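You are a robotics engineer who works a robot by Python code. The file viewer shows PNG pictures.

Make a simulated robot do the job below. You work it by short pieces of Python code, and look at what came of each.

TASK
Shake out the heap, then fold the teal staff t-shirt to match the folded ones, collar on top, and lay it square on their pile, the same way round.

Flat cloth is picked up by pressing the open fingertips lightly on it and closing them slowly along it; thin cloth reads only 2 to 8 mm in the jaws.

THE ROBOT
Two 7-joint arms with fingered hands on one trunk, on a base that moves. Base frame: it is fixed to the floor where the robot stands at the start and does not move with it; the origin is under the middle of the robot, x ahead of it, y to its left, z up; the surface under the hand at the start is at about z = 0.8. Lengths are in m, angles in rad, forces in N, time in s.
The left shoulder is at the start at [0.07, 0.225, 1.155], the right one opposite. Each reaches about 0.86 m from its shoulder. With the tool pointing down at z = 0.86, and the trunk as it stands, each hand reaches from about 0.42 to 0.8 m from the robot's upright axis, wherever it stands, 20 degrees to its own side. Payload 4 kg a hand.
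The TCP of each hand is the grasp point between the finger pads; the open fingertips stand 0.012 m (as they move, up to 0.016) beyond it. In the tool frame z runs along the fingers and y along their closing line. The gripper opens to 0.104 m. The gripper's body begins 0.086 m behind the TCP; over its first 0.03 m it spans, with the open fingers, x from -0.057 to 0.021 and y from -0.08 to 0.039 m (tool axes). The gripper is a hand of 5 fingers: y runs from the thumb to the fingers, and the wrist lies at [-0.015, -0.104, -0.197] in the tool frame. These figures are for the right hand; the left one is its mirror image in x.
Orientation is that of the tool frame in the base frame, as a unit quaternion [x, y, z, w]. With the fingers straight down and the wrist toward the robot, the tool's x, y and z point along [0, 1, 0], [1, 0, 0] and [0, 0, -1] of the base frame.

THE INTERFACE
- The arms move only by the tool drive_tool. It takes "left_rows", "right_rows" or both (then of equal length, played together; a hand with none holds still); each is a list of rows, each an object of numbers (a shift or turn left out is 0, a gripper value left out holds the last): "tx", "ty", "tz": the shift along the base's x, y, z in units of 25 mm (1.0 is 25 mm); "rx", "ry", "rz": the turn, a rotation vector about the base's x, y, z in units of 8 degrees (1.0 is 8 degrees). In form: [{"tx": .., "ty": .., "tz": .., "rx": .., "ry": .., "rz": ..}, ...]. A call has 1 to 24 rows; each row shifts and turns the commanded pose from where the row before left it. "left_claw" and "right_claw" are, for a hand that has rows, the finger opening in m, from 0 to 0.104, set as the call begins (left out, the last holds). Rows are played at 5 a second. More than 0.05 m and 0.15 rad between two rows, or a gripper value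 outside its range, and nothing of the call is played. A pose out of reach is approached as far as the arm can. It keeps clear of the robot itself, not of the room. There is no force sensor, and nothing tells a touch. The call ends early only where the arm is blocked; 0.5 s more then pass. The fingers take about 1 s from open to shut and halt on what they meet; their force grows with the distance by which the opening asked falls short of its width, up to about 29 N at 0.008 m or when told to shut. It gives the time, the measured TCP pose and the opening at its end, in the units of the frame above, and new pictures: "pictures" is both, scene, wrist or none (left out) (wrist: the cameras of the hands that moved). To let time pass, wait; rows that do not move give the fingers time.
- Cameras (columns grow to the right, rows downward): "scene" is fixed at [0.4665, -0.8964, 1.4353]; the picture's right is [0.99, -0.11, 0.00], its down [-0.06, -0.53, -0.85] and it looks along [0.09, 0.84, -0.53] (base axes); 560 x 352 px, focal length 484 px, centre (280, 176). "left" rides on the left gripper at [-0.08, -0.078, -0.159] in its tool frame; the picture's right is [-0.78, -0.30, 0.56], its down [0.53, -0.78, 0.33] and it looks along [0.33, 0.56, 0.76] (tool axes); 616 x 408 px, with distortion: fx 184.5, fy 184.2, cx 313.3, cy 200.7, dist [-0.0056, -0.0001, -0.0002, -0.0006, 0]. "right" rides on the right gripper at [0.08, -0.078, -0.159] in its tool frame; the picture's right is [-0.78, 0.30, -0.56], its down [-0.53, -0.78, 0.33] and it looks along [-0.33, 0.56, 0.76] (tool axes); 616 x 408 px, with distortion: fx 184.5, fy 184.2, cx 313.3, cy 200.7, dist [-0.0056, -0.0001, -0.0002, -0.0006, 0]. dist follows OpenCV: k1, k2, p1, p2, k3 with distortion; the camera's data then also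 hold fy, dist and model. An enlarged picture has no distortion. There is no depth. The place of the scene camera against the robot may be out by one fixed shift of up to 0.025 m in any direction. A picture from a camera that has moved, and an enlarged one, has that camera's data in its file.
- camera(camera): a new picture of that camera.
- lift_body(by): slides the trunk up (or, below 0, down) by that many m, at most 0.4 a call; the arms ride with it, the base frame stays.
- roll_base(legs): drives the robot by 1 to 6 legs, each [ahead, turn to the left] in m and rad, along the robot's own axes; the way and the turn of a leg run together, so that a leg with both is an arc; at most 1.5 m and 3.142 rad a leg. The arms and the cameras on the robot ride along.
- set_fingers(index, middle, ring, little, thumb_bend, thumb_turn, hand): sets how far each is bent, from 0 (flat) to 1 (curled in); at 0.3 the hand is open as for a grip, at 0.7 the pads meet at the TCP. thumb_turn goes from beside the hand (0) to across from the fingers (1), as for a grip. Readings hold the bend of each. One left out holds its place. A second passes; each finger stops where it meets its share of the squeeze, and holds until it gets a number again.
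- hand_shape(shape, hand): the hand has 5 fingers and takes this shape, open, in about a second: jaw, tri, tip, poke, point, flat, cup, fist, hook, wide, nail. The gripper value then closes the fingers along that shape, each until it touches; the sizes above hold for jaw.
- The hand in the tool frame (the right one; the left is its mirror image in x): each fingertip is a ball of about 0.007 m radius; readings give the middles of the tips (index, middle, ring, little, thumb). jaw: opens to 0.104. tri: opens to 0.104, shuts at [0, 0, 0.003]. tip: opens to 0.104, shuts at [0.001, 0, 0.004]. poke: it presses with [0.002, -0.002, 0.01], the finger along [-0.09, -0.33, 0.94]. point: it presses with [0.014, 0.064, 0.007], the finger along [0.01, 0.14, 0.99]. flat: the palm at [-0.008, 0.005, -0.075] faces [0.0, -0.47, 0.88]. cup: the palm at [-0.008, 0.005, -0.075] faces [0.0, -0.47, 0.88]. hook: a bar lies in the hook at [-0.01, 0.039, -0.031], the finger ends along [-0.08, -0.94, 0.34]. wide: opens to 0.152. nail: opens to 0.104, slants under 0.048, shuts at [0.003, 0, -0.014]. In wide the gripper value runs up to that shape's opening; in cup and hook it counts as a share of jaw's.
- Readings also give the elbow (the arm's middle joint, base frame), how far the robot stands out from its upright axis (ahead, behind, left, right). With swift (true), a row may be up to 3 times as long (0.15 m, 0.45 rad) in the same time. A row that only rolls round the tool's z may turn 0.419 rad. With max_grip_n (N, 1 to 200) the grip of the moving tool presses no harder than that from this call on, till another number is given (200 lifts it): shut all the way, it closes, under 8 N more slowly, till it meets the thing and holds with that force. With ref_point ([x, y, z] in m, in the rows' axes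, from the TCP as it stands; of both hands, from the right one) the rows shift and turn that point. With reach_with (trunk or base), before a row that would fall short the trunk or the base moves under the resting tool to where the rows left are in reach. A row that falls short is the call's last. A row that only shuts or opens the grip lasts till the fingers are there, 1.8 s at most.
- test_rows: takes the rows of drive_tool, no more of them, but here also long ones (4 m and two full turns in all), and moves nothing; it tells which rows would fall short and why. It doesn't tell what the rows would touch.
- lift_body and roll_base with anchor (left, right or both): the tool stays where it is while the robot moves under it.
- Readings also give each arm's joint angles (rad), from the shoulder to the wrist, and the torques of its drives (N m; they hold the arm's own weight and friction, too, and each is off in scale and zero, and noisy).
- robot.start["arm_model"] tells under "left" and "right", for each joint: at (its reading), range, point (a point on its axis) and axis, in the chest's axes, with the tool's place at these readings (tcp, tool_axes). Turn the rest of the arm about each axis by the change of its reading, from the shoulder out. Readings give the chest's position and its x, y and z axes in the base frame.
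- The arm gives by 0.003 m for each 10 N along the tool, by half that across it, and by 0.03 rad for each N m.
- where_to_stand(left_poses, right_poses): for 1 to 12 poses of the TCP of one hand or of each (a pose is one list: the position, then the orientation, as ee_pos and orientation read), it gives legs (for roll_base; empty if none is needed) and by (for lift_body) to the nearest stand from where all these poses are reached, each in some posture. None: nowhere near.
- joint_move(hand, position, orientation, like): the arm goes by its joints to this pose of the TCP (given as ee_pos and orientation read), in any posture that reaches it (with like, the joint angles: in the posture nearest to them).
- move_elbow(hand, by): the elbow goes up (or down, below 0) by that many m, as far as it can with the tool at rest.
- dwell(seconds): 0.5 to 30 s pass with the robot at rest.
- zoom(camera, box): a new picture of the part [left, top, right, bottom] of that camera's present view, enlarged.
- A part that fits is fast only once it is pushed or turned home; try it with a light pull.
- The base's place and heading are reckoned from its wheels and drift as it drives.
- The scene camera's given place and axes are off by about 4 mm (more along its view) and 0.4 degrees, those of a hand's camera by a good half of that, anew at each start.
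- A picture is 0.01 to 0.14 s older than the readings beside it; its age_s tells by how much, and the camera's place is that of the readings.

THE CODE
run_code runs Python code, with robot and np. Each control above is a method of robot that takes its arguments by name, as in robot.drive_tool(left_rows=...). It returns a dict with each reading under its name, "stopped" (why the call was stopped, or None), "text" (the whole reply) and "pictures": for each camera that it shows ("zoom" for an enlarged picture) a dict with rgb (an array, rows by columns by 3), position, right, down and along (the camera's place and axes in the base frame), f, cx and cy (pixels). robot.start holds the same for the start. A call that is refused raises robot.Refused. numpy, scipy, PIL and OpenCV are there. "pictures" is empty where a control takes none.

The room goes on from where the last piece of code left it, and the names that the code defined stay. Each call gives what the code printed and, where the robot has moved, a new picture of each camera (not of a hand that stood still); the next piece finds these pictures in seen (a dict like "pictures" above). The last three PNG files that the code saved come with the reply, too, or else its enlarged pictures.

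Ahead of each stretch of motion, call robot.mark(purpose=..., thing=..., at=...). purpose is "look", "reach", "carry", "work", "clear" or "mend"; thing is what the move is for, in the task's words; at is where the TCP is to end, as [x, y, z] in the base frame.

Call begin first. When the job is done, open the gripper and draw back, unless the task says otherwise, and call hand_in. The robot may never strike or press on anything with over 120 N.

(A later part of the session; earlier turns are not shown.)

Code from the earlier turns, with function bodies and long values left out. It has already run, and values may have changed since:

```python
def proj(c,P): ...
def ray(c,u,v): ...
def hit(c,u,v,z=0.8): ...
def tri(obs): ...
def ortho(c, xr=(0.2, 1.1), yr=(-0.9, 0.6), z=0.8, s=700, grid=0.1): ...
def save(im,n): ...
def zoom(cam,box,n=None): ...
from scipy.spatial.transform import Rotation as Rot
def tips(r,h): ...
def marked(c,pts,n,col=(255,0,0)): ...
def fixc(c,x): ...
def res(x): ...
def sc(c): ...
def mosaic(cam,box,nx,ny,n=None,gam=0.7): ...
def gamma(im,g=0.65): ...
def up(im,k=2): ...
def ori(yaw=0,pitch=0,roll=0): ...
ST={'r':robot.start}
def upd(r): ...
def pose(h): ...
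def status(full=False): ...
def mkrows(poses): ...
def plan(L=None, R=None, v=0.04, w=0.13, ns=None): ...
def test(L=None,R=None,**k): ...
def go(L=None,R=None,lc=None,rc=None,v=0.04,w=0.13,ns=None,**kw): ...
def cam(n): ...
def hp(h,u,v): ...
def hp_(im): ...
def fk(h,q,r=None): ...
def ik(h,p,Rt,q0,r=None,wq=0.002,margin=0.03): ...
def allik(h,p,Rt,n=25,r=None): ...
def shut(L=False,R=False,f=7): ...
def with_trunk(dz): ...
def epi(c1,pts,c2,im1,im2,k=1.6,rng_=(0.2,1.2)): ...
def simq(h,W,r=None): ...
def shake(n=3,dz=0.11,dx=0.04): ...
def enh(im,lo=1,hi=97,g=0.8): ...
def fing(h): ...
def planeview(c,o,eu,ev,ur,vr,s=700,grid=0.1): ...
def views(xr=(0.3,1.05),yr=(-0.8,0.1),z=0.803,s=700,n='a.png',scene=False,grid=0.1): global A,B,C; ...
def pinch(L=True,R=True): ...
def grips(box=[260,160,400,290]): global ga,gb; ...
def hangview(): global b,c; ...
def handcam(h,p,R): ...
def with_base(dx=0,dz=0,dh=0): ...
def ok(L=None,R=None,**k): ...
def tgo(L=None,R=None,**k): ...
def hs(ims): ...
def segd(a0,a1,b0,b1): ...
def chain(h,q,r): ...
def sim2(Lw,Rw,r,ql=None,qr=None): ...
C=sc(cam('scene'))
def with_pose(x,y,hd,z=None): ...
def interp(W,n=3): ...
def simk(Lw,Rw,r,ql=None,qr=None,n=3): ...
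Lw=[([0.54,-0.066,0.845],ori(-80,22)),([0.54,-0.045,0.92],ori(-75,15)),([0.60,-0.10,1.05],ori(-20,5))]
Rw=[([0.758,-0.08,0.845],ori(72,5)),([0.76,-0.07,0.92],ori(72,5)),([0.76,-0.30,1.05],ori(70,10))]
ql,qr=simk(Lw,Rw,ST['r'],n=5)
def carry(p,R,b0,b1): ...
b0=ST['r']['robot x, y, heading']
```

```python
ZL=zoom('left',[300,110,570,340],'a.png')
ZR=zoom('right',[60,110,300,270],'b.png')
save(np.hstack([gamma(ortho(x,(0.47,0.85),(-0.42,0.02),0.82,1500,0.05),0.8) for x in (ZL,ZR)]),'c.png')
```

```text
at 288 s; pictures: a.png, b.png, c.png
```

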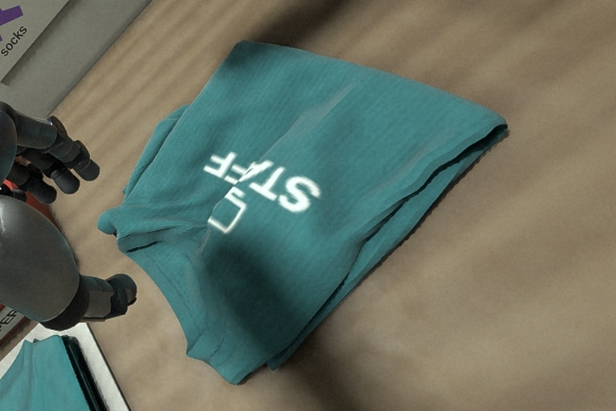

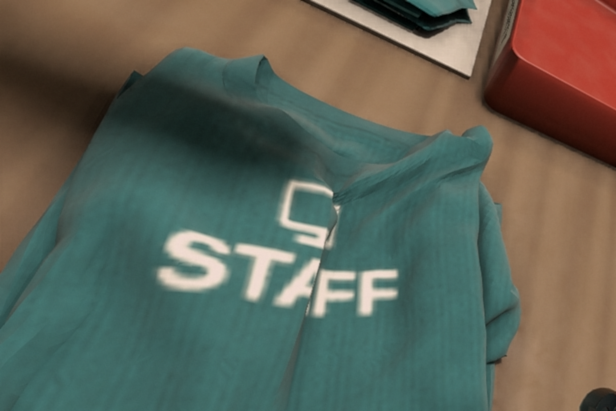

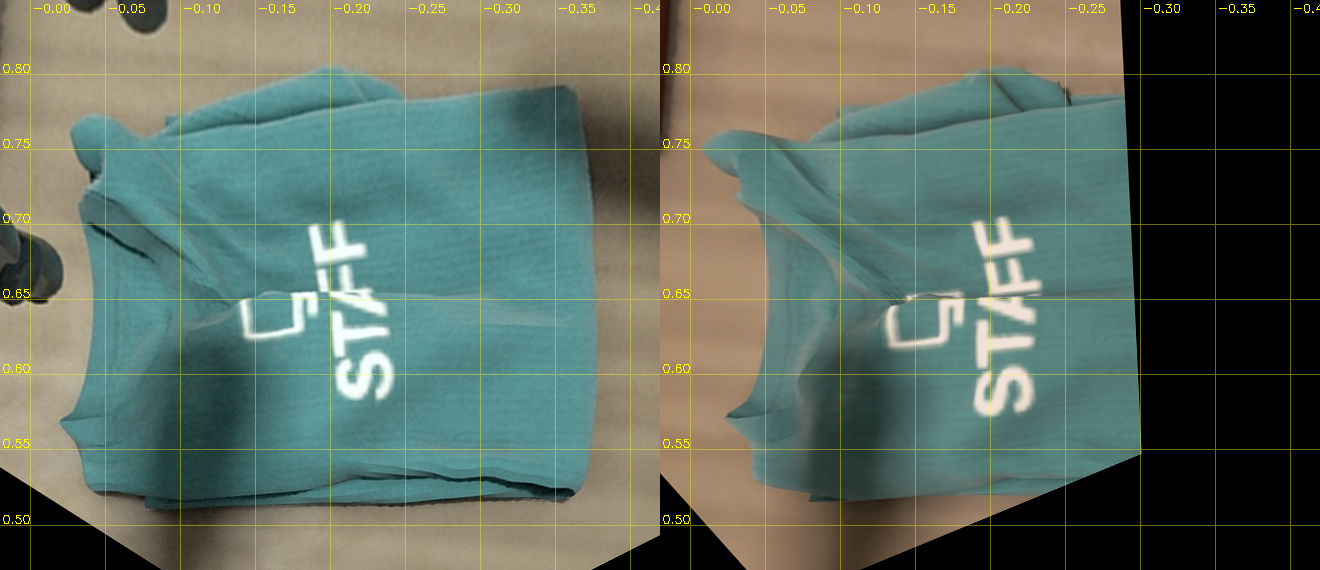

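```python
b0=ST['r']['robot x, y, heading']
for b in [(0.14,0.08,-5,1.25),(0.14,0.13,-10,1.25),(0.12,0.13,-5,1.3),(0.16,0.13,-10,1.3)]:
    print(b)
    l0=carry(*pose('left'),b0,b);r0=carry(*pose('right'),b0,b);print(l0[0].round(2),r0[0].round(2))
    L2=[l0,([0.53,-0.10,0.92],ori(-20,0)),([0.533,-0.108,0.815],ori(-20,0)),([0.55,0.02,1.13],ori(-45,10)),([0.47,0.35,1.17],ori(-85,0,-30)),([0.55,0.35,1.01],ori(-100,0,-15)),([0.65,0.345,0.865],ori(-105,0))]
    R2=[r0,([0.76,-0.11,0.92],ori(48,0)),([0.758,-0.113,0.815],ori(48,0)),([0.74,-0.10,1.13],ori(25,15)),([0.47,0.12,1.17],ori(-10,40)),([0.55,0.12,1.01],ori(-25,25)),([0.65,0.12,0.865],ori(-35,5))]
    simk(L2,R2,with_pose(*b),n=4)
```

```text
(0.14, 0.08, -5, 1.25)
[0.59 0.16 1.05] [ 0.7  -0.07  1.05]
L [ 1.37  0.97 -1.41  2.39  0.88 -1.23  1.02] 0.0 [0.45 0.54 1.21] R [ 0.96  0.63 -0.74  1.7   1.36 -1.24 -0.33] 0.0 [ 0.41 -0.35  1.1 ] d 0.246
L [ 1.13 -0.02 -1.63  1.81  0.49 -1.61  1.53] 0.0 [0.52 0.25 1.11] R [ 0.92  0.52 -0.86  1.32  1.19 -1.12 -0.41] 0.0 [ 0.42 -0.32  1.08] d 0.124
L [ 0.99 -0.04 -1.78  1.59  0.33 -1.4   1.58] 0.0 [0.5  0.24 1.07] R [ 0.8   0.45 -0.88  1.12  1.19 -0.94 -0.6 ] 0.0 [ 0.41 -0.3   1.05] d 0.12
L [ 1.52  0.53 -1.3   2.31  0.98 -1.38  1.08] 0.0 [0.54 0.42 1.24] R [ 1.02  0.62 -0.66  1.83  0.91 -1.33  0.31] 0.0 [ 0.42 -0.35  1.12] d 0.115
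L [ 1.22  1.43 -0.92  1.96  2.45 -1.7  -0.51] 0.0 [0.32 0.62 1.24] R [ 2.4  -0.37 -1.69  2.29  1.33 -1.98  2.68] 0.0 [ 0.41 -0.03  1.47] d 0.12
L [ 1.02  1.25 -1.06  1.79  2.09 -1.54 -1.08] 0.0 [0.36 0.6  1.19] R [ 1.88 -0.37 -2.06  1.93  1.12 -1.86  2.66] 0.0 [ 0.49 -0.04  1.33] d 0.142
L [ 0.88  0.99 -1.12  1.38  1.9  -1.31 -1.57] 0.0 [0.41 0.55 1.13] R [ 1.55 -0.27 -2.21  1.38  1.08 -1.43  2.38] 0.0 [ 0.51 -0.07  1.23] d 0.116
(0.14, 0.13, -10, 1.25)
[0.59 0.17 1.05] [ 0.69 -0.07  1.05]
L [ 1.37  0.97 -1.41  2.39  0.88 -1.23  1.02] 0.0 [0.49 0.56 1.21] R [ 0.96  0.63 -0.74  1.7   1.36 -1.24 -0.33] 0.0 [ 0.37 -0.33  1.1 ] d 0.246
L [ 1.14 -0.07 -1.62  1.7   0.5  -1.62  1.57] 0.0 [0.53 0.25 1.11] R [ 0.97  0.45 -0.86  1.17  1.26 -1.14 -0.58] 0.0 [ 0.4  -0.28  1.09] d 0.118
L [ 1.   -0.11 -1.76  1.47  0.36 -1.4   1.61] 0.0 [0.51 0.24 1.07] R [ 0.87  0.37 -0.87  0.94  1.27 -0.97 -0.79] 0.0 [ 0.4  -0.25  1.06] d 0.114
L [ 1.5   0.45 -1.3   2.27  0.92 -1.47  1.16] 0.0 [0.57 0.41 1.23] R [ 1.06  0.59 -0.68  1.73  1.   -1.27  0.17] 0.0 [ 0.39 -0.32  1.13] d 0.115
L [ 1.18  1.5  -0.88  2.09  2.47 -1.57 -0.42] 0.0 [0.34 0.66 1.25] R [ 2.37 -0.29 -1.71  2.43  1.23 -1.98  2.68] 0.0 [ 0.41 -0.03  1.47] d 0.137
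L [ 0.97  1.31 -1.04  1.91  2.09 -1.42 -0.98] 0.0 [0.39 0.63 1.2 ] R [ 2.   -0.37 -2.13  2.04  1.12 -1.72  2.71] 0.0 [ 0.47 -0.02  1.37] d 0.142
L [ 0.83  1.06 -1.11  1.51  1.9  -1.2  -1.45] 0.0 [0.43 0.59 1.14] R [ 1.63 -0.28 -2.3   1.45  1.11 -1.31  2.4 ] 0.0 [ 0.5  -0.05  1.26] d 0.116
(0.12, 0.13, -5, 1.3)
[0.57 0.21 1.05] [ 0.68 -0.02  1.05]
L [ 1.26  0.97 -1.48  2.37  0.71 -1.17  1.04] 0.0 [0.42 0.59 1.24] R [ 0.87  0.63 -0.77  1.67  1.32 -1.15 -0.39] 0.0 [ 0.37 -0.3   1.13] d 0.246
L [ 1.02 -0.15 -1.63  1.51  0.39 -1.47  1.45] 0.0 [0.48 0.26 1.13] R [ 0.9   0.5  -0.83  1.08  1.28 -1.05 -0.67] 0.0 [ 0.4  -0.26  1.13] d 0.116
L [ 0.88 -0.2  -1.75  1.21  0.27 -1.22  1.49] 0.0 [0.44 0.24 1.09] R [ 0.83  0.36 -0.81  0.75  1.34 -0.89 -0.96] 0.0 [ 0.4  -0.22  1.1 ] d 0.12
L [ 1.4   0.38 -1.38  2.16  0.79 -1.34  1.07] 0.0 [0.53 0.43 1.25] R [ 0.91  0.68 -0.62  1.73  0.96 -1.18  0.15] 0.0 [ 0.37 -0.32  1.15] d 0.115
L [ 1.14  1.3  -0.96  1.99  2.32 -1.55 -0.48] 0.0 [0.33 0.65 1.27] R [ 0.36 -0.17 -1.35  2.43 -1.18 -1.98  0.56] 0.0 [ 0.29 -0.04  1.  ] d 0.178
L [ 0.96  1.08 -1.09  1.73  1.98 -1.45 -1.04] 0.0 [0.38 0.62 1.21] R [ 0.23 -0.11 -1.08  1.98 -0.96 -1.81  1.01] 0.0 [ 0.26 -0.05  0.98] d 0.142
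L [ 0.86  0.81 -1.13  1.23  1.82 -1.25 -1.57] 0.0 [0.42 0.56 1.15] R [ 0.36 -0.25 -0.73  1.34 -0.64 -1.55  1.23] 0.0 [ 0.3  -0.02  1.01] d 0.116
(0.16, 0.13, -10, 1.3)
[0.61 0.17 1.05] [ 0.71 -0.07  1.05]
L [ 1.26  0.97 -1.48  2.37  0.71 -1.17  1.04] 0.0 [0.5  0.56 1.24] R [ 0.87  0.63 -0.77  1.67  1.32 -1.15 -0.39] 0.0 [ 0.37 -0.32  1.13] d 0.246
L [ 0.99 -0.08 -1.64  1.65  0.34 -1.6   1.55] 0.0 [0.53 0.25 1.12] R [ 0.87  0.47 -0.87  1.2   1.24 -1.06 -0.61] 0.0 [ 0.4  -0.28  1.12] d 0.124
L [ 0.85 -0.12 -1.76  1.37  0.22 -1.35  1.6 ] 0.0 [0.5  0.24 1.08] R [ 0.79  0.36 -0.87  0.91  1.28 -0.89 -0.86] 0.0 [ 0.4  -0.24  1.09] d 0.12
L [ 1.37  0.43 -1.37  2.33  0.74 -1.5   1.21] 0.0 [0.59 0.41 1.24] R [ 0.9   0.63 -0.65  1.82  0.94 -1.22  0.18] 0.0 [ 0.38 -0.32  1.14] d 0.115
L [ 1.16  1.6  -1.05  2.19  2.42 -1.44 -0.56] 0.0 [0.34 0.66 1.31] R [ 0.29 -0.22 -1.5   2.44 -1.27 -1.98  0.53] 0.0 [ 0.3  -0.03  1.  ] d 0.139
L [ 0.97  1.35 -1.22  1.95  2.06 -1.27 -1.06] 0.0 [0.4  0.64 1.25] R [ 0.17 -0.13 -1.2   2.01 -1.01 -1.82  1.  ] 0.0 [ 0.26 -0.05  0.98] d 0.142
L [ 0.82  1.06 -1.26  1.5   1.94 -1.06 -1.53] 0.0 [0.45 0.59 1.18] R [ 0.28 -0.28 -0.82  1.41 -0.68 -1.56  1.22] 0.0 [ 0.31 -0.02  1.  ] d 0.116
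at 288 s; pictures: none, as the robot has not moved
```

```python
L1=[pose('left'),([0.535,-0.108,0.92],ori(-20,0)),([0.533,-0.108,0.815],ori(-20,0)),([0.545,-0.13,0.95],ori(-22,0)),([0.62,-0.10,1.16],ori(-50,5,-15))]
R1=[pose('right'),([0.758,-0.113,0.92],ori(48,0)),([0.758,-0.113,0.815],ori(48,0)),([0.77,-0.145,0.95],ori(46,5)),([0.76,-0.275,1.16],ori(15,25))]
ql,qr=simk(L1,R1,ST['r'],n=4)
for b in [(0.08,0.25,-10,1.25),(0.10,0.30,-20,1.25),(0.06,0.32,-15,1.21),(0.12,0.38,-30,1.25)]:
    print(b)
    l0=carry(*L1[-1],b0,b);r0=carry(*R1[-1],b0,b);print(l0[0].round(2),r0[0].round(2))
    L2=[l0,([0.46,0.35,1.15],ori(-95,0,-30)),([0.55,0.35,1.01],ori(-105,0,-15)),([0.65,0.345,0.865],ori(-110,0))]
    R2=[r0,([0.45,0.12,1.15],ori(-25,30)),([0.54,0.12,1.01],ori(-35,20)),([0.64,0.12,0.865],ori(-42,5))]
    simk(L2,R2,with_pose(*b),ql,qr,n=4)
```

```text
L [ 1.47  0.95 -1.35  2.38  1.03 -1.3   1.  ] 0.0 [0.39 0.24 1.19] R [ 1.03  0.63 -0.72  1.69  1.4  -1.31 -0.3 ] 0.0 [ 0.54 -0.63  1.08] d 0.246
L [ 1.17  0.96 -1.56  2.48  0.6  -1.26  1.14] 0.002 [0.37 0.24 1.13] R [ 1.01  0.12 -1.04  1.39  0.72 -1.24  0.32] 0.0 [ 0.56 -0.47  1.04] d 0.118
L [ 0.94  0.92 -1.69  2.3   0.26 -1.09  1.2 ] 0.0 [0.36 0.23 1.08] R [ 0.88  0.1  -1.1   1.23  0.64 -1.01  0.27] 0.0 [ 0.54 -0.46  1.01] d 0.12
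L [ 1.25  0.87 -1.51  2.48  0.72 -1.32  1.14] 0.0 [0.4  0.23 1.14] R [ 1.    0.23 -0.99  1.53  0.72 -1.22  0.35] 0.0 [ 0.56 -0.51  1.04] d 0.111
L [ 1.5   0.91 -1.07  1.91  1.9  -1.26  0.11] 0.0 [0.4  0.24 1.2 ] R [ 1.13  0.43 -0.76  2.08  0.43 -1.71  0.83] 0.0 [ 0.57 -0.57  1.09] d 0.153
(0.08, 0.25, -10, 1.25)
[0.55 0.28 1.16] [0.63 0.08 1.16]
L [ 1.42  0.95 -1.1   1.96  1.85 -1.19  0.07] 0.0 [0.43 0.68 1.23] R [ 1.04  0.45 -0.8   2.1   0.36 -1.64  0.86] 0.0 [ 0.35 -0.16  1.11] d 0.153
L [ 1.32  1.   -1.05  1.93  2.28 -1.54 -0.3 ] 0.0 [0.42 0.69 1.21] R [ 2.18  0.12 -1.84  2.48  1.17 -1.98  2.53] 0.008 [ 0.38 -0.05  1.43] d 0.161
L [ 1.15  0.88 -1.15  1.68  1.97 -1.47 -0.84] 0.0 [0.43 0.66 1.17] R [ 1.87  0.09 -2.14  2.1   0.94 -1.74  2.52] 0.0 [ 0.42 -0.05  1.34] d 0.122
L [ 1.01  0.69 -1.19  1.23  1.81 -1.27 -1.4 ] 0.0 [0.45 0.61 1.11] R [ 1.56  0.05 -2.2   1.46  0.94 -1.34  2.26] 0.0 [ 0.44 -0.04  1.23] d 0.112
(0.1, 0.3, -20, 1.25)
[0.57 0.25 1.16] [0.62 0.03 1.16]
L [ 1.42  0.95 -1.1   1.96  1.85 -1.19  0.07] 0.0 [0.52 0.66 1.23] R [ 1.04  0.45 -0.8   2.1   0.36 -1.64  0.86] 0.0 [ 0.3  -0.15  1.11] d 0.153
L [ 1.3   1.18 -1.03  2.13  2.28 -1.38 -0.17] 0.0 [0.47 0.72 1.22] R [ 2.05  0.19 -1.78  2.48  0.98 -1.98  2.31] 0.021 [ 0.35 -0.08  1.4 ] d 0.148
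L [ 1.1   1.09 -1.15  1.9   1.98 -1.31 -0.7 ] 0.0 [0.48 0.7  1.18] R [ 1.77  0.13 -2.05  2.12  0.75 -1.76  2.34] 0.0 [ 0.39 -0.07  1.31] d 0.122
L [ 0.93  0.91 -1.21  1.49  1.82 -1.1  -1.23] 0.0 [0.49 0.66 1.13] R [ 1.47  0.03 -2.08  1.44  0.81 -1.35  2.11] 0.0 [ 0.4  -0.04  1.21] d 0.112
(0.06, 0.32, -15, 1.21)
[0.53 0.31 1.16] [0.6  0.1  1.16]
L [ 1.5   0.92 -1.07  1.91  1.9  -1.26  0.1 ] 0.0 [0.46 0.71 1.2 ] R [ 1.13  0.42 -0.76  2.08  0.42 -1.71  0.83] 0.0 [ 0.31 -0.11  1.09] d 0.153
L [ 1.41  0.89 -1.03  1.86  2.26 -1.52 -0.14] 0.0 [0.46 0.7  1.19] R [ 2.02  0.46 -1.66  2.48  0.93 -1.98  2.05] 0.009 [ 0.3  -0.11  1.34] d 0.161
L [ 1.23  0.82 -1.13  1.65  1.98 -1.47 -0.69] 0.0 [0.46 0.68 1.14] R [ 1.73  0.35 -1.9   2.11  0.71 -1.8   2.12] 0.0 [ 0.35 -0.09  1.25] d 0.122
L [ 1.07  0.67 -1.18  1.26  1.8  -1.27 -1.25] 0.0 [0.47 0.64 1.09] R [ 1.46  0.2  -1.91  1.44  0.77 -1.41  1.95] 0.0 [ 0.37 -0.04  1.17] d 0.112
(0.12, 0.38, -30, 1.25)
[0.58 0.25 1.16] [0.58 0.03 1.16]
L [ 1.42  0.95 -1.1   1.96  1.85 -1.19  0.07] 0.0 [0.6  0.66 1.23] R [ 1.04  0.45 -0.8   2.1   0.36 -1.64  0.86] 0.0 [ 0.24 -0.1   1.11] d 0.153
L [ 1.31  1.22 -1.04  2.26  2.2  -1.22  0.05] 0.0 [0.55 0.74 1.23] R [ 1.6   0.45 -1.47  2.48  0.57 -1.98  1.69] 0.033 [ 0.27 -0.11  1.26] d 0.139
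L [ 1.09  1.18 -1.18  2.05  1.92 -1.14 -0.5 ] 0.0 [0.56 0.73 1.19] R [ 1.36  0.36 -1.69  2.14  0.34 -1.8   1.79] 0.0 [ 0.29 -0.09  1.18] d 0.122
L [ 0.9   1.03 -1.25  1.67  1.77 -0.93 -1.02] 0.0 [0.56 0.7  1.14] R [ 1.18  0.12 -1.67  1.41  0.46 -1.41  1.7 ] 0.0 [ 0.32 -0.02  1.12] d 0.112
at 288 s; pictures: none, as the robot has not moved
```

```python
for b in [(0.03,0.27,-10,1.36),(0.02,0.33,-15,1.33),(0.06,0.3,-15,1.40),(0.0,0.25,-3,1.33)]:
    print(b)
    l0=carry(*L1[-1],b0,b);r0=carry(*R1[-1],b0,b);print(l0[0].round(2),r0[0].round(2))
    L2=[l0,([0.40,0.35,1.13],ori(-100,0,-20)),([0.53,0.35,1.0],ori(-105,0,-10)),([0.65,0.345,0.865],ori(-110,0))]
    R2=[r0,([0.39,0.12,1.13],ori(-30,20)),([0.52,0.12,1.0],ori(-38,15)),([0.64,0.12,0.865],ori(-42,5))]
    simk(L2,R2,with_pose(*b),ql,qr,n=4)
q4=lambda p,R:list(map(float,p))+list(map(float,R.as_quat()))
print(robot.where_to_stand(left_poses=[q4(*w) for w in L2[1:]],right_poses=[q4(*w) for w in R2[1:]])['text'])
print([k for k in robot.start.keys()])
```

```text
(0.03, 0.27, -10, 1.36)
[0.5  0.3  1.16] [0.58 0.1  1.16]
L [ 1.21  0.99 -1.2   1.99  1.71 -0.99 -0.04] 0.0 [0.37 0.71 1.3 ] R [ 0.81  0.52 -0.92  2.09  0.15 -1.42  0.94] 0.0 [ 0.25 -0.15  1.17] d 0.153
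L [ 1.14  1.01 -1.21  2.05  1.99 -1.28 -0.53] 0.0 [0.36 0.71 1.29] R [ 0.15  0.01 -0.93  2.47 -0.91 -1.98  0.66] 0.0 [0.12 0.04 1.04] d 0.142
L [ 1.03  0.78 -1.28  1.49  1.86 -1.25 -1.07] 0.0 [0.39 0.66 1.24] R [ 0.22 -0.04 -0.7   1.84 -0.72 -1.62  1.01] 0.0 [0.15 0.05 1.04] d 0.114
L [ 1.03  0.24 -1.23  0.34  1.88 -1.28 -1.9 ] 0.0 [0.43 0.49 1.2 ] R [ 0.55 -0.2  -0.54  0.93 -0.57 -1.21  1.27] 0.0 [0.25 0.08 1.1 ] d 0.112
(0.02, 0.33, -15, 1.33)
[0.49 0.32 1.16] [0.56 0.11 1.16]
L [ 1.27  0.99 -1.17  1.99  1.75 -1.04 -0.01] 0.0 [0.4  0.74 1.28] R [ 0.87  0.51 -0.89  2.11  0.21 -1.48  0.92] 0.0 [ 0.22 -0.11  1.15] d 0.153
L [ 1.2   0.95 -1.19  2.06  1.97 -1.26 -0.36] 0.0 [0.4  0.73 1.26] R [ 0.26  0.   -0.75  2.48 -0.71 -1.98  0.52] 0.009 [0.13 0.08 1.02] d 0.133
L [ 1.07  0.78 -1.26  1.54  1.84 -1.23 -0.93] 0.0 [0.42 0.68 1.22] R [ 0.28 -0.04 -0.62  1.87 -0.62 -1.58  0.86] 0.0 [0.14 0.09 1.02] d 0.114
L [ 1.03  0.37 -1.23  0.61  1.86 -1.22 -1.67] 0.0 [0.43 0.56 1.17] R [ 0.6  -0.2  -0.49  0.94 -0.52 -1.18  1.12] 0.0 [0.24 0.11 1.08] d 0.112
(0.06, 0.3, -15, 1.4)
[0.53 0.29 1.16] [0.6  0.08 1.16]
L [ 1.14  0.99 -1.24  1.97  1.66 -0.91 -0.08] 0.0 [0.43 0.71 1.32] R [ 0.74  0.54 -0.96  2.06  0.07 -1.33  0.98] 0.0 [ 0.23 -0.14  1.19] d 0.153
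L [ 1.05  1.09 -1.28  2.18  1.86 -1.11 -0.45] 0.0 [0.4  0.73 1.32] R [ 0.2   0.26 -1.08  2.48 -0.74 -1.98  0.94] 0.003 [ 0.12 -0.02  1.09] d 0.139
L [ 0.94  0.87 -1.32  1.61  1.81 -1.08 -1.01] 0.0 [0.43 0.68 1.27] R [ 0.28  0.14 -0.91  1.83 -0.56 -1.62  1.21] 0.0 [0.16 0.01 1.09] d 0.114
L [ 0.89  0.42 -1.25  0.66  1.89 -1.11 -1.76] 0.0 [0.45 0.55 1.21] R [ 0.57 -0.13 -0.8   0.86 -0.42 -1.15  1.4 ] 0.0 [0.26 0.07 1.13] d 0.112
(0.0, 0.25, -3, 1.33)
[0.47 0.34 1.16] [0.57 0.14 1.16]
L [ 1.27  0.99 -1.17  1.99  1.75 -1.04 -0.01] 0.0 [0.29 0.73 1.28] R [ 0.87  0.51 -0.89  2.11  0.21 -1.48  0.92] 0.0 [ 0.28 -0.14  1.15] d 0.153
L [ 1.23  0.82 -1.19  1.84  2.04 -1.45 -0.59] 0.0 [0.32 0.69 1.26] R [ 0.17 -0.14 -0.8   2.46 -1.03 -1.98  0.5 ] 0.0 [0.13 0.08 1.01] d 0.142
L [ 1.14  0.57 -1.26  1.25  1.87 -1.41 -1.16] 0.0 [0.35 0.62 1.21] R [ 0.22 -0.14 -0.53  1.87 -0.81 -1.63  0.89] 0.0 [0.15 0.07 1.02] d 0.114
L [ 1.14  0.05 -1.23  0.13  1.84 -1.34 -1.99] 0.027 [0.38 0.45 1.2 ] R [ 0.56 -0.2  -0.34  1.   -0.65 -1.26  1.18] 0.0 [0.25 0.09 1.07] d 0.102
legs: [[0.0, -1.571], [-0.525, 0.0], [0.0, 1.309]]
by: -0.1
['stopped', 'text', 'time_s', 'left_ee_pos', 'left_orientation', 'left_finger_gap', 'left_shape', 'left_bend', 'left_fingertips', 'left_joint angles', 'left_joint torques', 'left_elbow', 'right_ee_pos', 'right_orientation', 'right_finger_gap', 'right_shape', 'right_bend', 'right_fingertips', 'right_joint angles', 'right_joint torques', 'right_elbow', 'trunk travel left (down, up)', 'robot x, y, heading', 'stands out', 'chest position', 'chest axes', 'pictures', 'arm_model']
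at 288 s; pictures: scene
```

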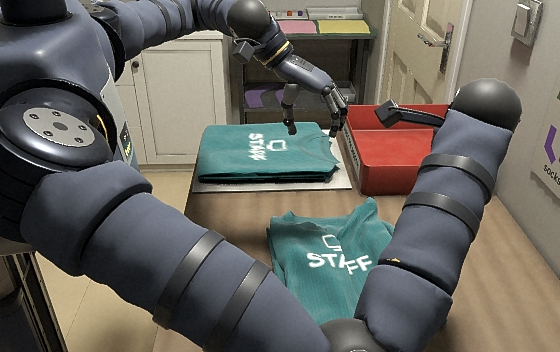

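```python
print(ST['r']['trunk travel left (down, up)'])
for b in [(0.03,0.30,-15,1.33),(0.03,0.38,-25,1.33),(0.02,0.32,-15,1.25),(0.04,0.36,-22,1.28)]:
    print(b)
    l0=carry(*L1[-1],b0,b);r0=carry(*R1[-1],b0,b);print(l0[0].round(2),r0[0].round(2))
    L2=[l0,([0.40,0.35,1.13],ori(-85,0,-20)),([0.53,0.35,1.0],ori(-100,0,-10)),([0.65,0.345,0.865],ori(-110,0))]
    R2=[r0,([0.39,0.12,1.13],ori(5,25,10)),([0.52,0.12,1.0],ori(-10,15,10)),([0.64,0.12,0.865],ori(-38,5,5))]
    simk(L2,R2,with_pose(*b),ql,qr,n=4)
```

```text
[-0.704, 0.236]
(0.03, 0.3, -15, 1.33)
[0.5  0.29 1.16] [0.57 0.08 1.16]
L [ 1.27  0.99 -1.17  1.99  1.75 -1.04 -0.01] 0.0 [0.41 0.71 1.28] R [ 0.87  0.51 -0.89  2.11  0.21 -1.48  0.92] 0.0 [ 0.23 -0.14  1.15] d 0.153
L [ 1.17  1.17 -1.18  2.22  1.91 -1.1  -0.17] 0.0 [0.36 0.75 1.28] R [ 0.42  0.75 -0.67  2.48  0.4  -1.19  0.81] 0.049 [ 0.1  -0.17  1.11] d 0.221
L [ 1.05  0.9  -1.26  1.64  1.85 -1.16 -0.87] 0.0 [0.41 0.69 1.22] R [ 0.4   0.42 -0.8   2.05  0.04 -1.25  0.91] 0.0 [ 0.14 -0.09  1.05] d 0.203
L [ 0.99  0.48 -1.24  0.75  1.87 -1.21 -1.65] 0.0 [0.44 0.56 1.17] R [ 0.62 -0.05 -0.8   1.08 -0.26 -1.2   1.27] 0.0 [0.24 0.04 1.07] d 0.129
(0.03, 0.38, -25, 1.33)
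[0.5  0.29 1.16] [0.52 0.07 1.16]
L [ 1.27  0.99 -1.17  1.99  1.75 -1.04 -0.01] 0.0 [0.47 0.71 1.28] R [ 0.87  0.51 -0.89  2.11  0.21 -1.48  0.92] 0.0 [ 0.15 -0.09  1.15] d 0.153
L [ 1.18  1.18 -1.2   2.3   1.77 -1.01  0.08] 0.0 [0.44 0.77 1.28] R [ 0.57  0.96 -0.78  2.47  0.56 -0.96  0.82] 0.0 [-0.   -0.14  1.17] d 0.218
L [ 1.03  0.98 -1.27  1.73  1.8  -1.04 -0.7 ] 0.0 [0.46 0.72 1.23] R [ 0.62  0.5  -0.94  1.9   0.27 -1.06  0.88] 0.0 [ 0.1  -0.06  1.09] d 0.203
L [ 0.94  0.62 -1.23  0.94  1.87 -1.08 -1.48] 0.0 [0.47 0.62 1.17] R [ 0.77 -0.07 -0.97  0.88 -0.07 -1.03  1.23] 0.0 [0.23 0.08 1.1 ] d 0.129
(0.02, 0.32, -15, 1.25)
[0.49 0.31 1.16] [0.56 0.1  1.16]
L [ 1.42  0.95 -1.1   1.96  1.85 -1.19  0.07] 0.0 [0.41 0.72 1.23] R [ 1.04  0.45 -0.8   2.1   0.36 -1.64  0.86] 0.0 [ 0.26 -0.11  1.11] d 0.153
L [ 1.34  1.06 -1.09  2.16  2.02 -1.25 -0.03] 0.0 [0.39 0.74 1.22] R [ 0.66  0.6  -0.41  2.48  0.75 -1.57  0.71] 0.046 [ 0.16 -0.14  1.04] d 0.218
L [ 1.18  0.86 -1.19  1.66  1.88 -1.29 -0.74] 0.0 [0.41 0.69 1.17] R [ 0.52  0.38 -0.66  2.13  0.19 -1.45  0.79] 0.0 [ 0.16 -0.07  0.99] d 0.203
L [ 1.09  0.53 -1.22  0.92  1.84 -1.28 -1.46] 0.0 [0.44 0.6  1.12] R [ 0.68 -0.   -0.74  1.26 -0.17 -1.38  1.14] 0.0 [0.25 0.04 1.  ] d 0.129
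(0.04, 0.36, -22, 1.28)
[0.51 0.29 1.16] [0.55 0.07 1.16]
L [ 1.36  0.97 -1.12  1.98  1.81 -1.13  0.04] 0.0 [0.47 0.71 1.25] R [ 0.97  0.48 -0.84  2.11  0.3  -1.58  0.88] 0.0 [ 0.21 -0.1   1.12] d 0.153
L [ 1.28  1.16 -1.13  2.31  1.9  -1.11  0.11] 0.0 [0.43 0.76 1.25] R [ 0.57  0.81 -0.51  2.48  0.78 -1.22  0.69] 0.03 [ 0.06 -0.14  1.09] d 0.223
L [ 1.1   0.98 -1.23  1.8   1.83 -1.13 -0.64] 0.0 [0.45 0.72 1.2 ] R [ 0.55  0.45 -0.77  2.06  0.27 -1.28  0.8 ] 0.0 [ 0.13 -0.06  1.03] d 0.203
L [ 1.    0.68 -1.23  1.11  1.84 -1.13 -1.36] 0.0 [0.47 0.64 1.14] R [ 0.7  -0.01 -0.85  1.17 -0.11 -1.25  1.15] 0.0 [0.23 0.06 1.04] d 0.129
at 288 s; pictures: none, as the robot has not moved
```

```python
print('cabinet foot',hit(C,150,163,0.0).round(2),'shelf foot',hit(C,255,122,0.0).round(2))
robot.mark(purpose='reach',thing='folded teal staff t-shirt (both corners at the collar end)',at=[0.538,-0.108,0.8145])
tgo([([0.548,-0.108,0.93],ori(-20,0)),([0.538,-0.108,0.865],ori(-20,0))],[([0.757,-0.13,0.94],ori(52,0)),([0.756,-0.115,0.865],ori(50,0))],lc=0.075,rc=0.08)
status()
views(xr=(0.45,0.87),yr=(-0.3,0.05),z=0.808,s=1400,grid=0.05)
ZL=zoom('left',[220,120,480,360],'b.png');ZR=zoom('right',[150,130,400,350],'c.png')
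fing('left');fing('right')
```

```text
cabinet foot [-0.03  1.69  0.  ] shelf foot [0.63 2.19 0.  ]
left [ 0.537 -0.108  0.864] ypr [-20.  -0.  -1.] gap 0.0744 elb [0.364, 0.24, 1.106] q [ 1.06  0.95 -1.65  2.39  0.42 -1.14  1.16]
right [ 0.756 -0.116  0.864] ypr [50.  0. -0.] gap 0.0796 elb [0.548, -0.475, 1.022] q [ 0.94  0.13 -1.08  1.33  0.7  -1.1   0.26]
t 290.7 base [0.1786, -0.2726, 0.127] chest [0.1774, -0.2696, 1.209] out [0.67, 0.27, 0.55, 0.33]
left gap 0.0744 [0.41, 0.41, 0.41, 0.42, 0.42, 0.99] [[-0.0061, 0.0442, 0.0037], [0.0108, 0.0446, 0.0048], [0.0285, 0.0445, -0.0002], [0.0429, 0.046, -0.0139], [0.0002, -0.0457, 0.003]] pos [0.5371, -0.1078, 0.8643]
right gap 0.0796 [0.39, 0.39, 0.39, 0.39, 0.4, 0.99] [[0.0057, 0.0471, 0.004], [-0.0106, 0.047, 0.0044], [-0.0267, 0.0468, 0.0011], [-0.0425, 0.0499, -0.0151], [-0.0004, -0.048, 0.0038]] pos [0.756, -0.1155, 0.8641]
at 291 s; pictures: scene, right, left, a.png, b.png, c.png
```

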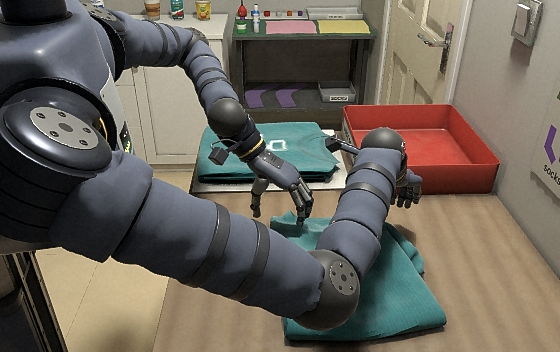

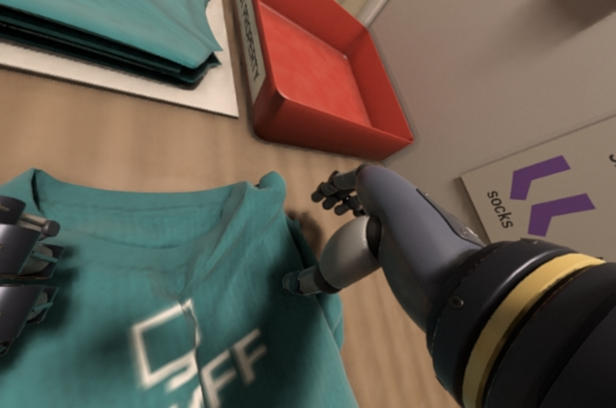

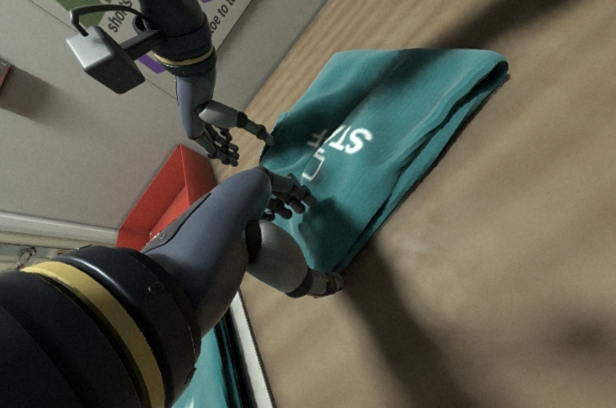

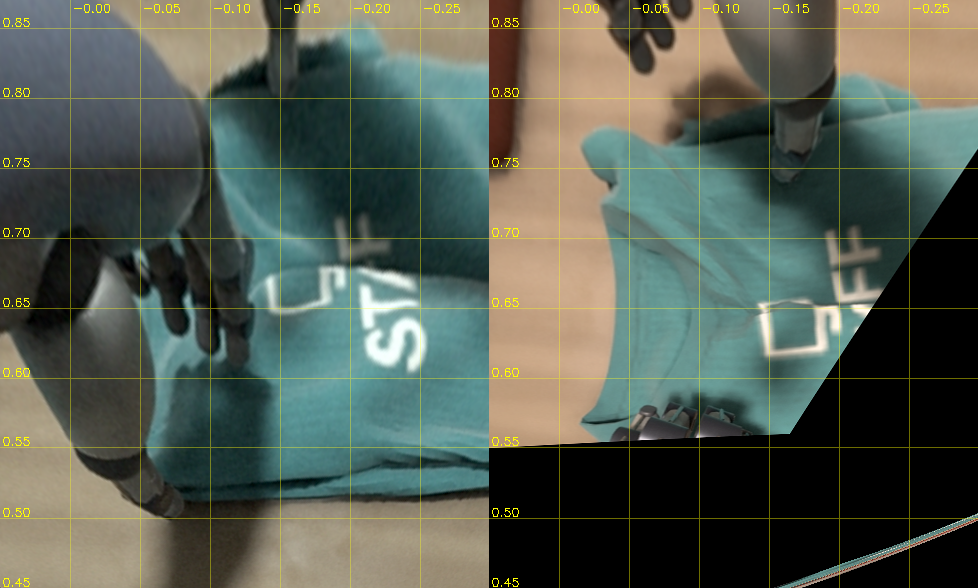

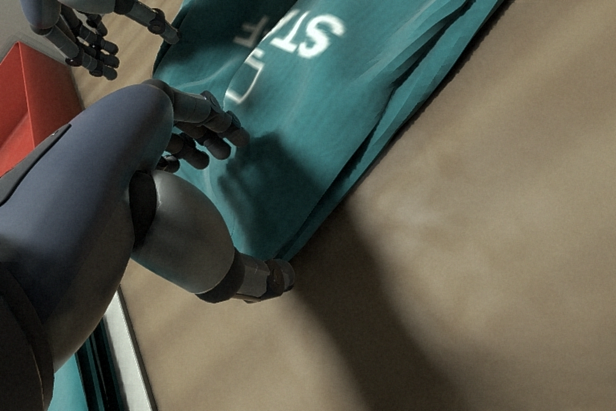

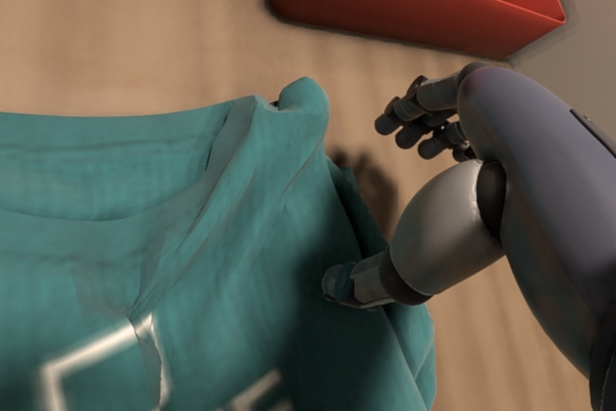

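```python
go([([0.538,-0.108,0.83],ori(-20,1)),([0.538,-0.108,0.8145],ori(-20,1))],[([0.758,-0.113,0.83],ori(50,-1)),([0.758,-0.113,0.8142],ori(50,-1))],lc=0.075,rc=0.086,ns=[2,3])
status()
ZL=zoom('left',[220,120,480,360]);ZR=zoom('right',[150,130,400,350])
save(np.hstack([gamma(ZL['rgb'],0.7),gamma(ZR['rgb'],0.7)]),'a.png')
fing('left');fing('right')
```

```text
right off by [-0.0001  0.0007  0.0045]
left [ 0.539 -0.109  0.818] ypr [-20.   2.   0.] gap 0.0739 elb [0.356, 0.233, 1.079] q [ 0.93  0.92 -1.68  2.3   0.22 -1.08  1.21]
right [ 0.758 -0.112  0.819] ypr [50. -1. -0.] gap 0.0856 elb [0.54, -0.46, 1.012] q [ 0.9   0.09 -1.1   1.2   0.68 -1.02  0.22]
t 292.2 base [0.1786, -0.2726, 0.127] chest [0.176, -0.2698, 1.2092] out [0.67, 0.27, 0.54, 0.31]
left gap 0.0739 [0.41, 0.42, 0.41, 0.42, 0.42, 0.99] [[-0.0061, 0.0442, 0.0037], [0.0111, 0.0443, 0.0041], [0.0285, 0.0445, -0.0002], [0.0429, 0.046, -0.0139], [0.0005, -0.0461, 0.0025]] pos [0.5388, -0.1087, 0.8182]
right gap 0.0856 [0.37, 0.37, 0.37, 0.39, 0.37, 0.99] [[0.0059, 0.0494, 0.0035], [-0.011, 0.0498, 0.004], [-0.0275, 0.0495, 0.0009], [-0.0419, 0.0493, -0.0147], [-0.0007, -0.0523, 0.0034]] pos [0.7579, -0.1123, 0.8187]
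at 292 s; pictures: scene, right, left, a.png
```

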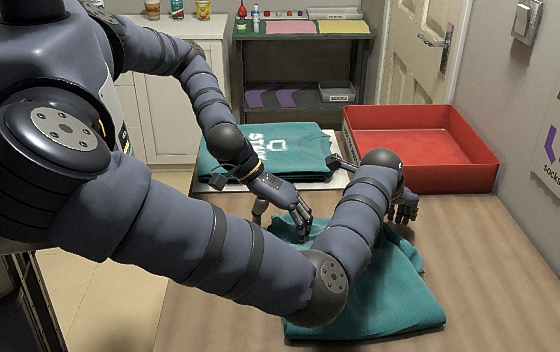

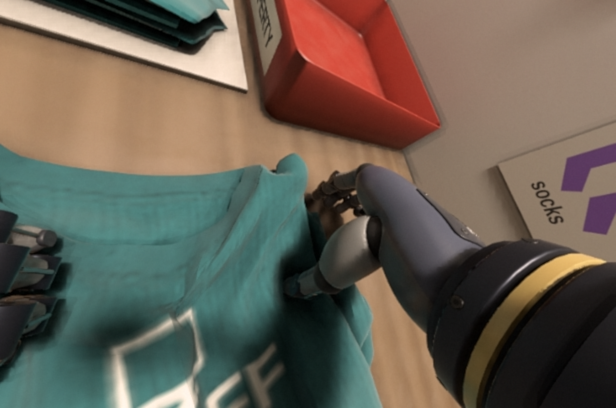

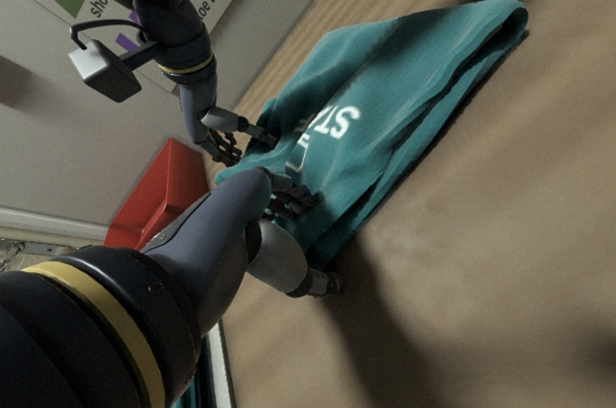

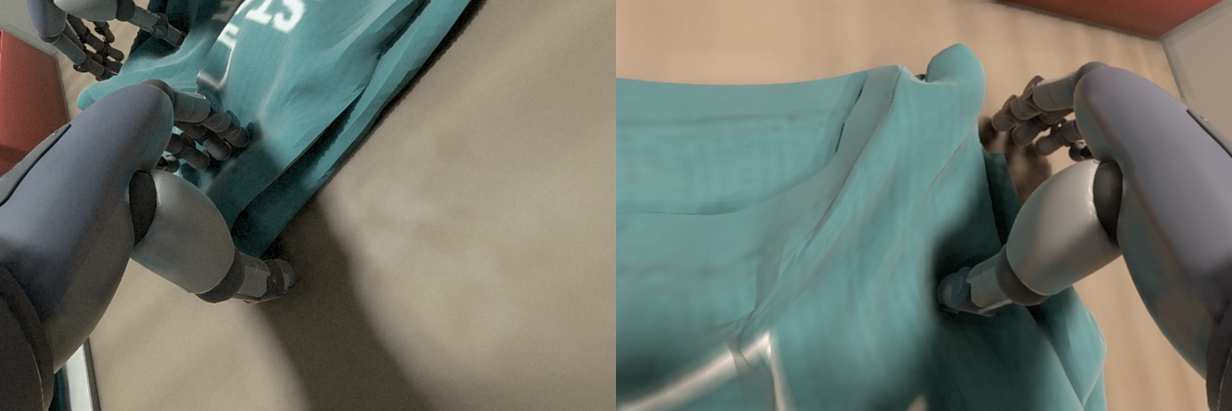

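```python
go([([0.538,-0.108,0.8178],ori(-20,7))],[([0.758,-0.113,0.818],ori(50,-6.5))],ns=[2])
status()
def tips(h):
    p,R=pose(h);return p+R.apply(np.array(ST['r'][h+'_fingertips']))
print(tips('left').round(4));print(tips('right').round(4))
```

```text
left [ 0.537 -0.108  0.816] ypr [-20.   6.  -0.] gap 0.0748 elb [0.34, 0.239, 1.075] q [ 0.87  0.96 -1.68  2.32  0.08 -1.03  1.26]
right [ 0.759 -0.113  0.817] ypr [50. -6.  0.] gap 0.0858 elb [0.546, -0.444, 1.023] q [ 0.94  0.04 -1.1   1.11  0.74 -1.09  0.17]
t 293.1 base [0.1786, -0.2726, 0.125] chest [0.1765, -0.2699, 1.2089] out [0.67, 0.27, 0.55, 0.31]
[[ 0.5768 -0.1285  0.8175]
 [ 0.584  -0.1125  0.8173]
 [ 0.5885 -0.0959  0.8214]
 [ 0.5934 -0.0824  0.8352]
 [ 0.4946 -0.0916  0.8089]]
[[ 0.7855 -0.0718  0.8084]
 [ 0.7981 -0.0825  0.808 ]
 [ 0.8114 -0.093   0.8109]
 [ 0.8234 -0.1011  0.8264]
 [ 0.7256 -0.1513  0.82  ]]
at 293 s; pictures: scene, right, left
```

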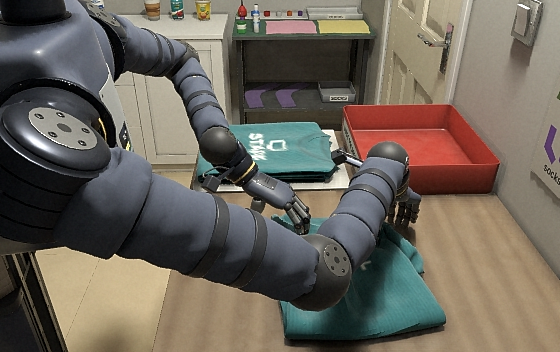

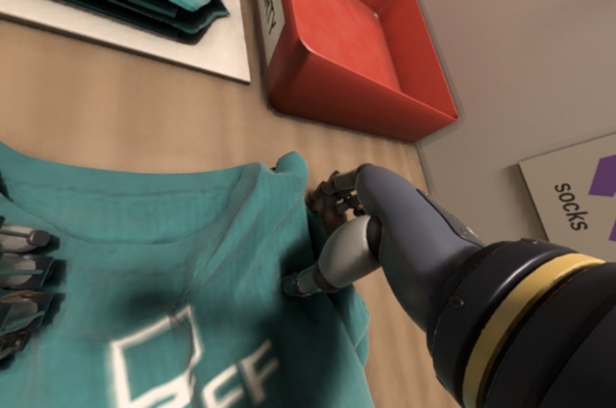

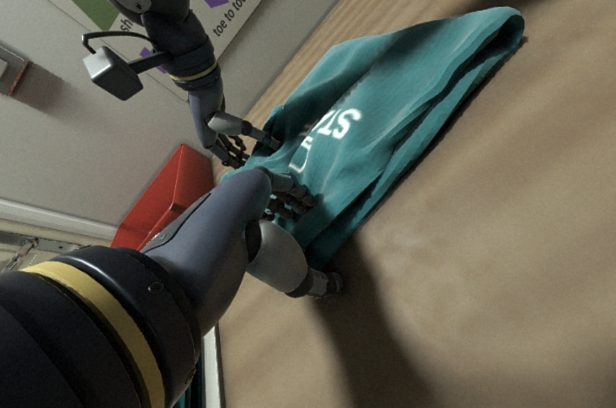

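```python
pinch(True,True)
status()
print(tips('left').round(4));print(tips('right').round(4))
ZL=zoom('left',[220,120,480,360]);ZR=zoom('right',[150,130,400,350])
save(np.hstack([gamma(ZL['rgb'],0.7),gamma(ZR['rgb'],0.7)]),'a.png')
```

```text
gaps 0.0497 0.0559 t 294.7
left gap 0.0183 [0.5, 0.5, 0.55, 0.55, 0.71, 1.0] [[-0.0056, 0.0344, 0.0046], [0.0114, 0.0322, 0.0039], [0.0267, 0.0275, 0.0001], [0.0427, 0.0286, -0.0121], [-0.0009, 0.0037, 0.0015]] pos [0.5376, -0.1081, 0.8172]
right gap 0.0108 [0.72, 0.72, 0.72, 0.44, 0.55, 1.0] [[0.0048, -0.0029, 0.0023], [-0.0102, -0.0021, 0.0033], [-0.0277, -0.0003, 0.0], [-0.0433, 0.0432, -0.0126], [-0.0004, -0.0333, 0.0037]] pos [0.7574, -0.1144, 0.8167]
left [ 0.538 -0.108  0.817] ypr [-20.   6.  -0.] gap 0.0183 elb [0.34, 0.239, 1.075] q [ 0.87  0.96 -1.68  2.32  0.08 -1.03  1.26]
right [ 0.757 -0.114  0.817] ypr [50. -7.  0.] gap 0.0108 elb [0.546, -0.444, 1.023] q [ 0.94  0.04 -1.1   1.11  0.74 -1.1   0.18]
t 297.8 base [0.1786, -0.2726, 0.127] chest [0.1761, -0.2704, 1.209] out [0.67, 0.27, 0.55, 0.31]
[[ 0.5683 -0.1252  0.8165]
 [ 0.572  -0.1085  0.8169]
 [ 0.5724 -0.0923  0.8202]
 [ 0.5776 -0.0772  0.8324]
 [ 0.5409 -0.1103  0.8161]]
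[[ 0.7517 -0.1137  0.8148]
 [ 0.7636 -0.1228  0.8136]
 [ 0.7784 -0.1325  0.8166]
 [ 0.8191 -0.1083  0.824 ]
 [ 0.7361 -0.1403  0.8169]]
at 299 s; pictures: scene, right, left, a.png
```

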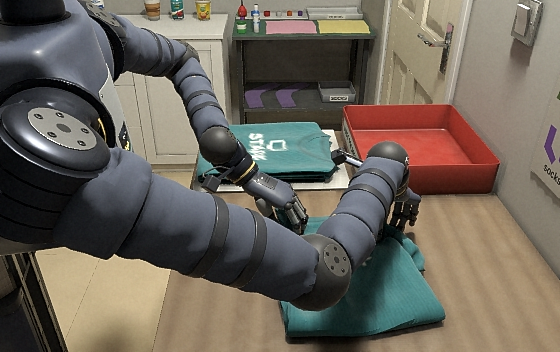

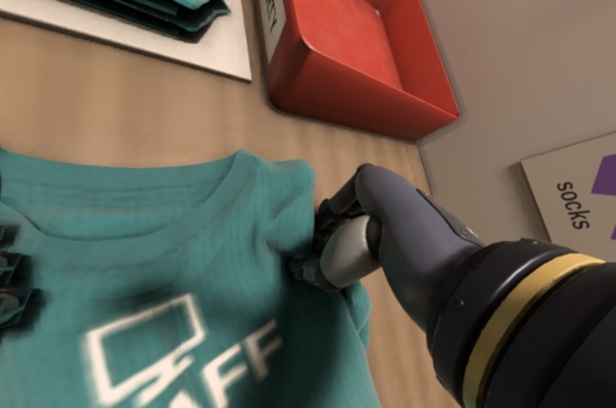

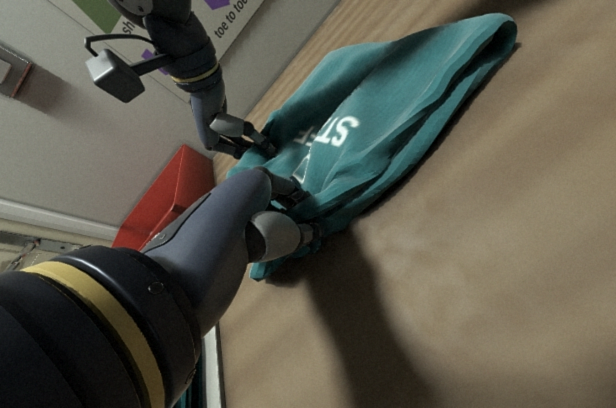

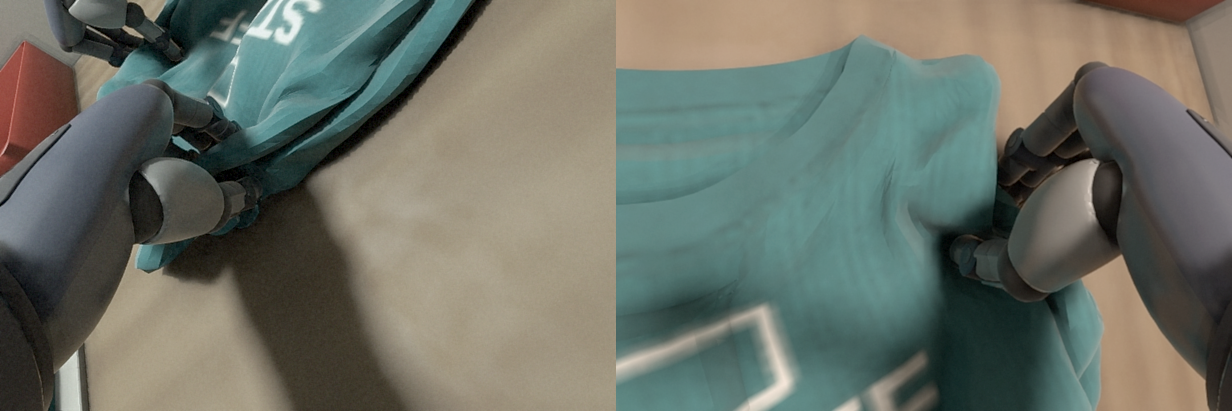

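```python
robot.mark(purpose='carry',thing='folded teal staff t-shirt',at=[0.65,0.345,0.865])
go([([0.552,-0.113,0.818],None),([0.556,-0.114,0.822],None),([0.556,-0.124,0.885],ori(-20,3))],
   [([0.748,-0.125,0.818],None),([0.746,-0.128,0.822],None),([0.746,-0.138,0.885],ori(48,0))],lc=0,rc=0,max_grip_n=200,ns=[3,2,5])
status();fing('left');fing('right')
ZL=zoom('left',[220,60,560,360]);ZR=zoom('right',[130,130,430,400])
save(np.hstack([gamma(ZL['rgb'],0.7),gamma(ZR['rgb'],0.7)]),'a.png')
Z1=zoom('scene',[230,170,470,352],'b.png')
```

```text
left [ 0.556 -0.123  0.883] ypr [-20.   3.   0.] gap 0.0143 elb [0.38, 0.23, 1.103] q [ 1.07  0.9  -1.6   2.39  0.42 -1.19  1.18]
right [ 0.747 -0.138  0.882] ypr [48.  0.  0.] gap 0.0009 elb [0.548, -0.499, 1.023] q [ 0.94  0.2  -1.07  1.46  0.7  -1.17  0.33]
t 302.3 base [0.1786, -0.2726, 0.127] chest [0.1775, -0.2695, 1.209] out [0.65, 0.27, 0.54, 0.35]
left gap 0.0143 [0.53, 0.54, 0.56, 0.57, 0.7, 1.0] [[-0.0063, 0.0295, 0.004], [0.0103, 0.029, 0.003], [0.0274, 0.0251, -0.0005], [0.0426, 0.0271, -0.0118], [-0.0008, 0.0092, 0.0]] pos [0.5563, -0.1228, 0.883]
right gap 0.0009 [0.71, 0.72, 0.72, 0.48, 0.58, 1.0] [[0.0056, -0.0016, 0.0016], [-0.0103, -0.0024, 0.003], [-0.0277, -0.0003, 0.0], [-0.0428, 0.0372, -0.0125], [-0.0006, -0.0244, 0.002]] pos [0.7472, -0.1376, 0.8819]
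at 303 s; pictures: scene, right, left, a.png, b.png
```

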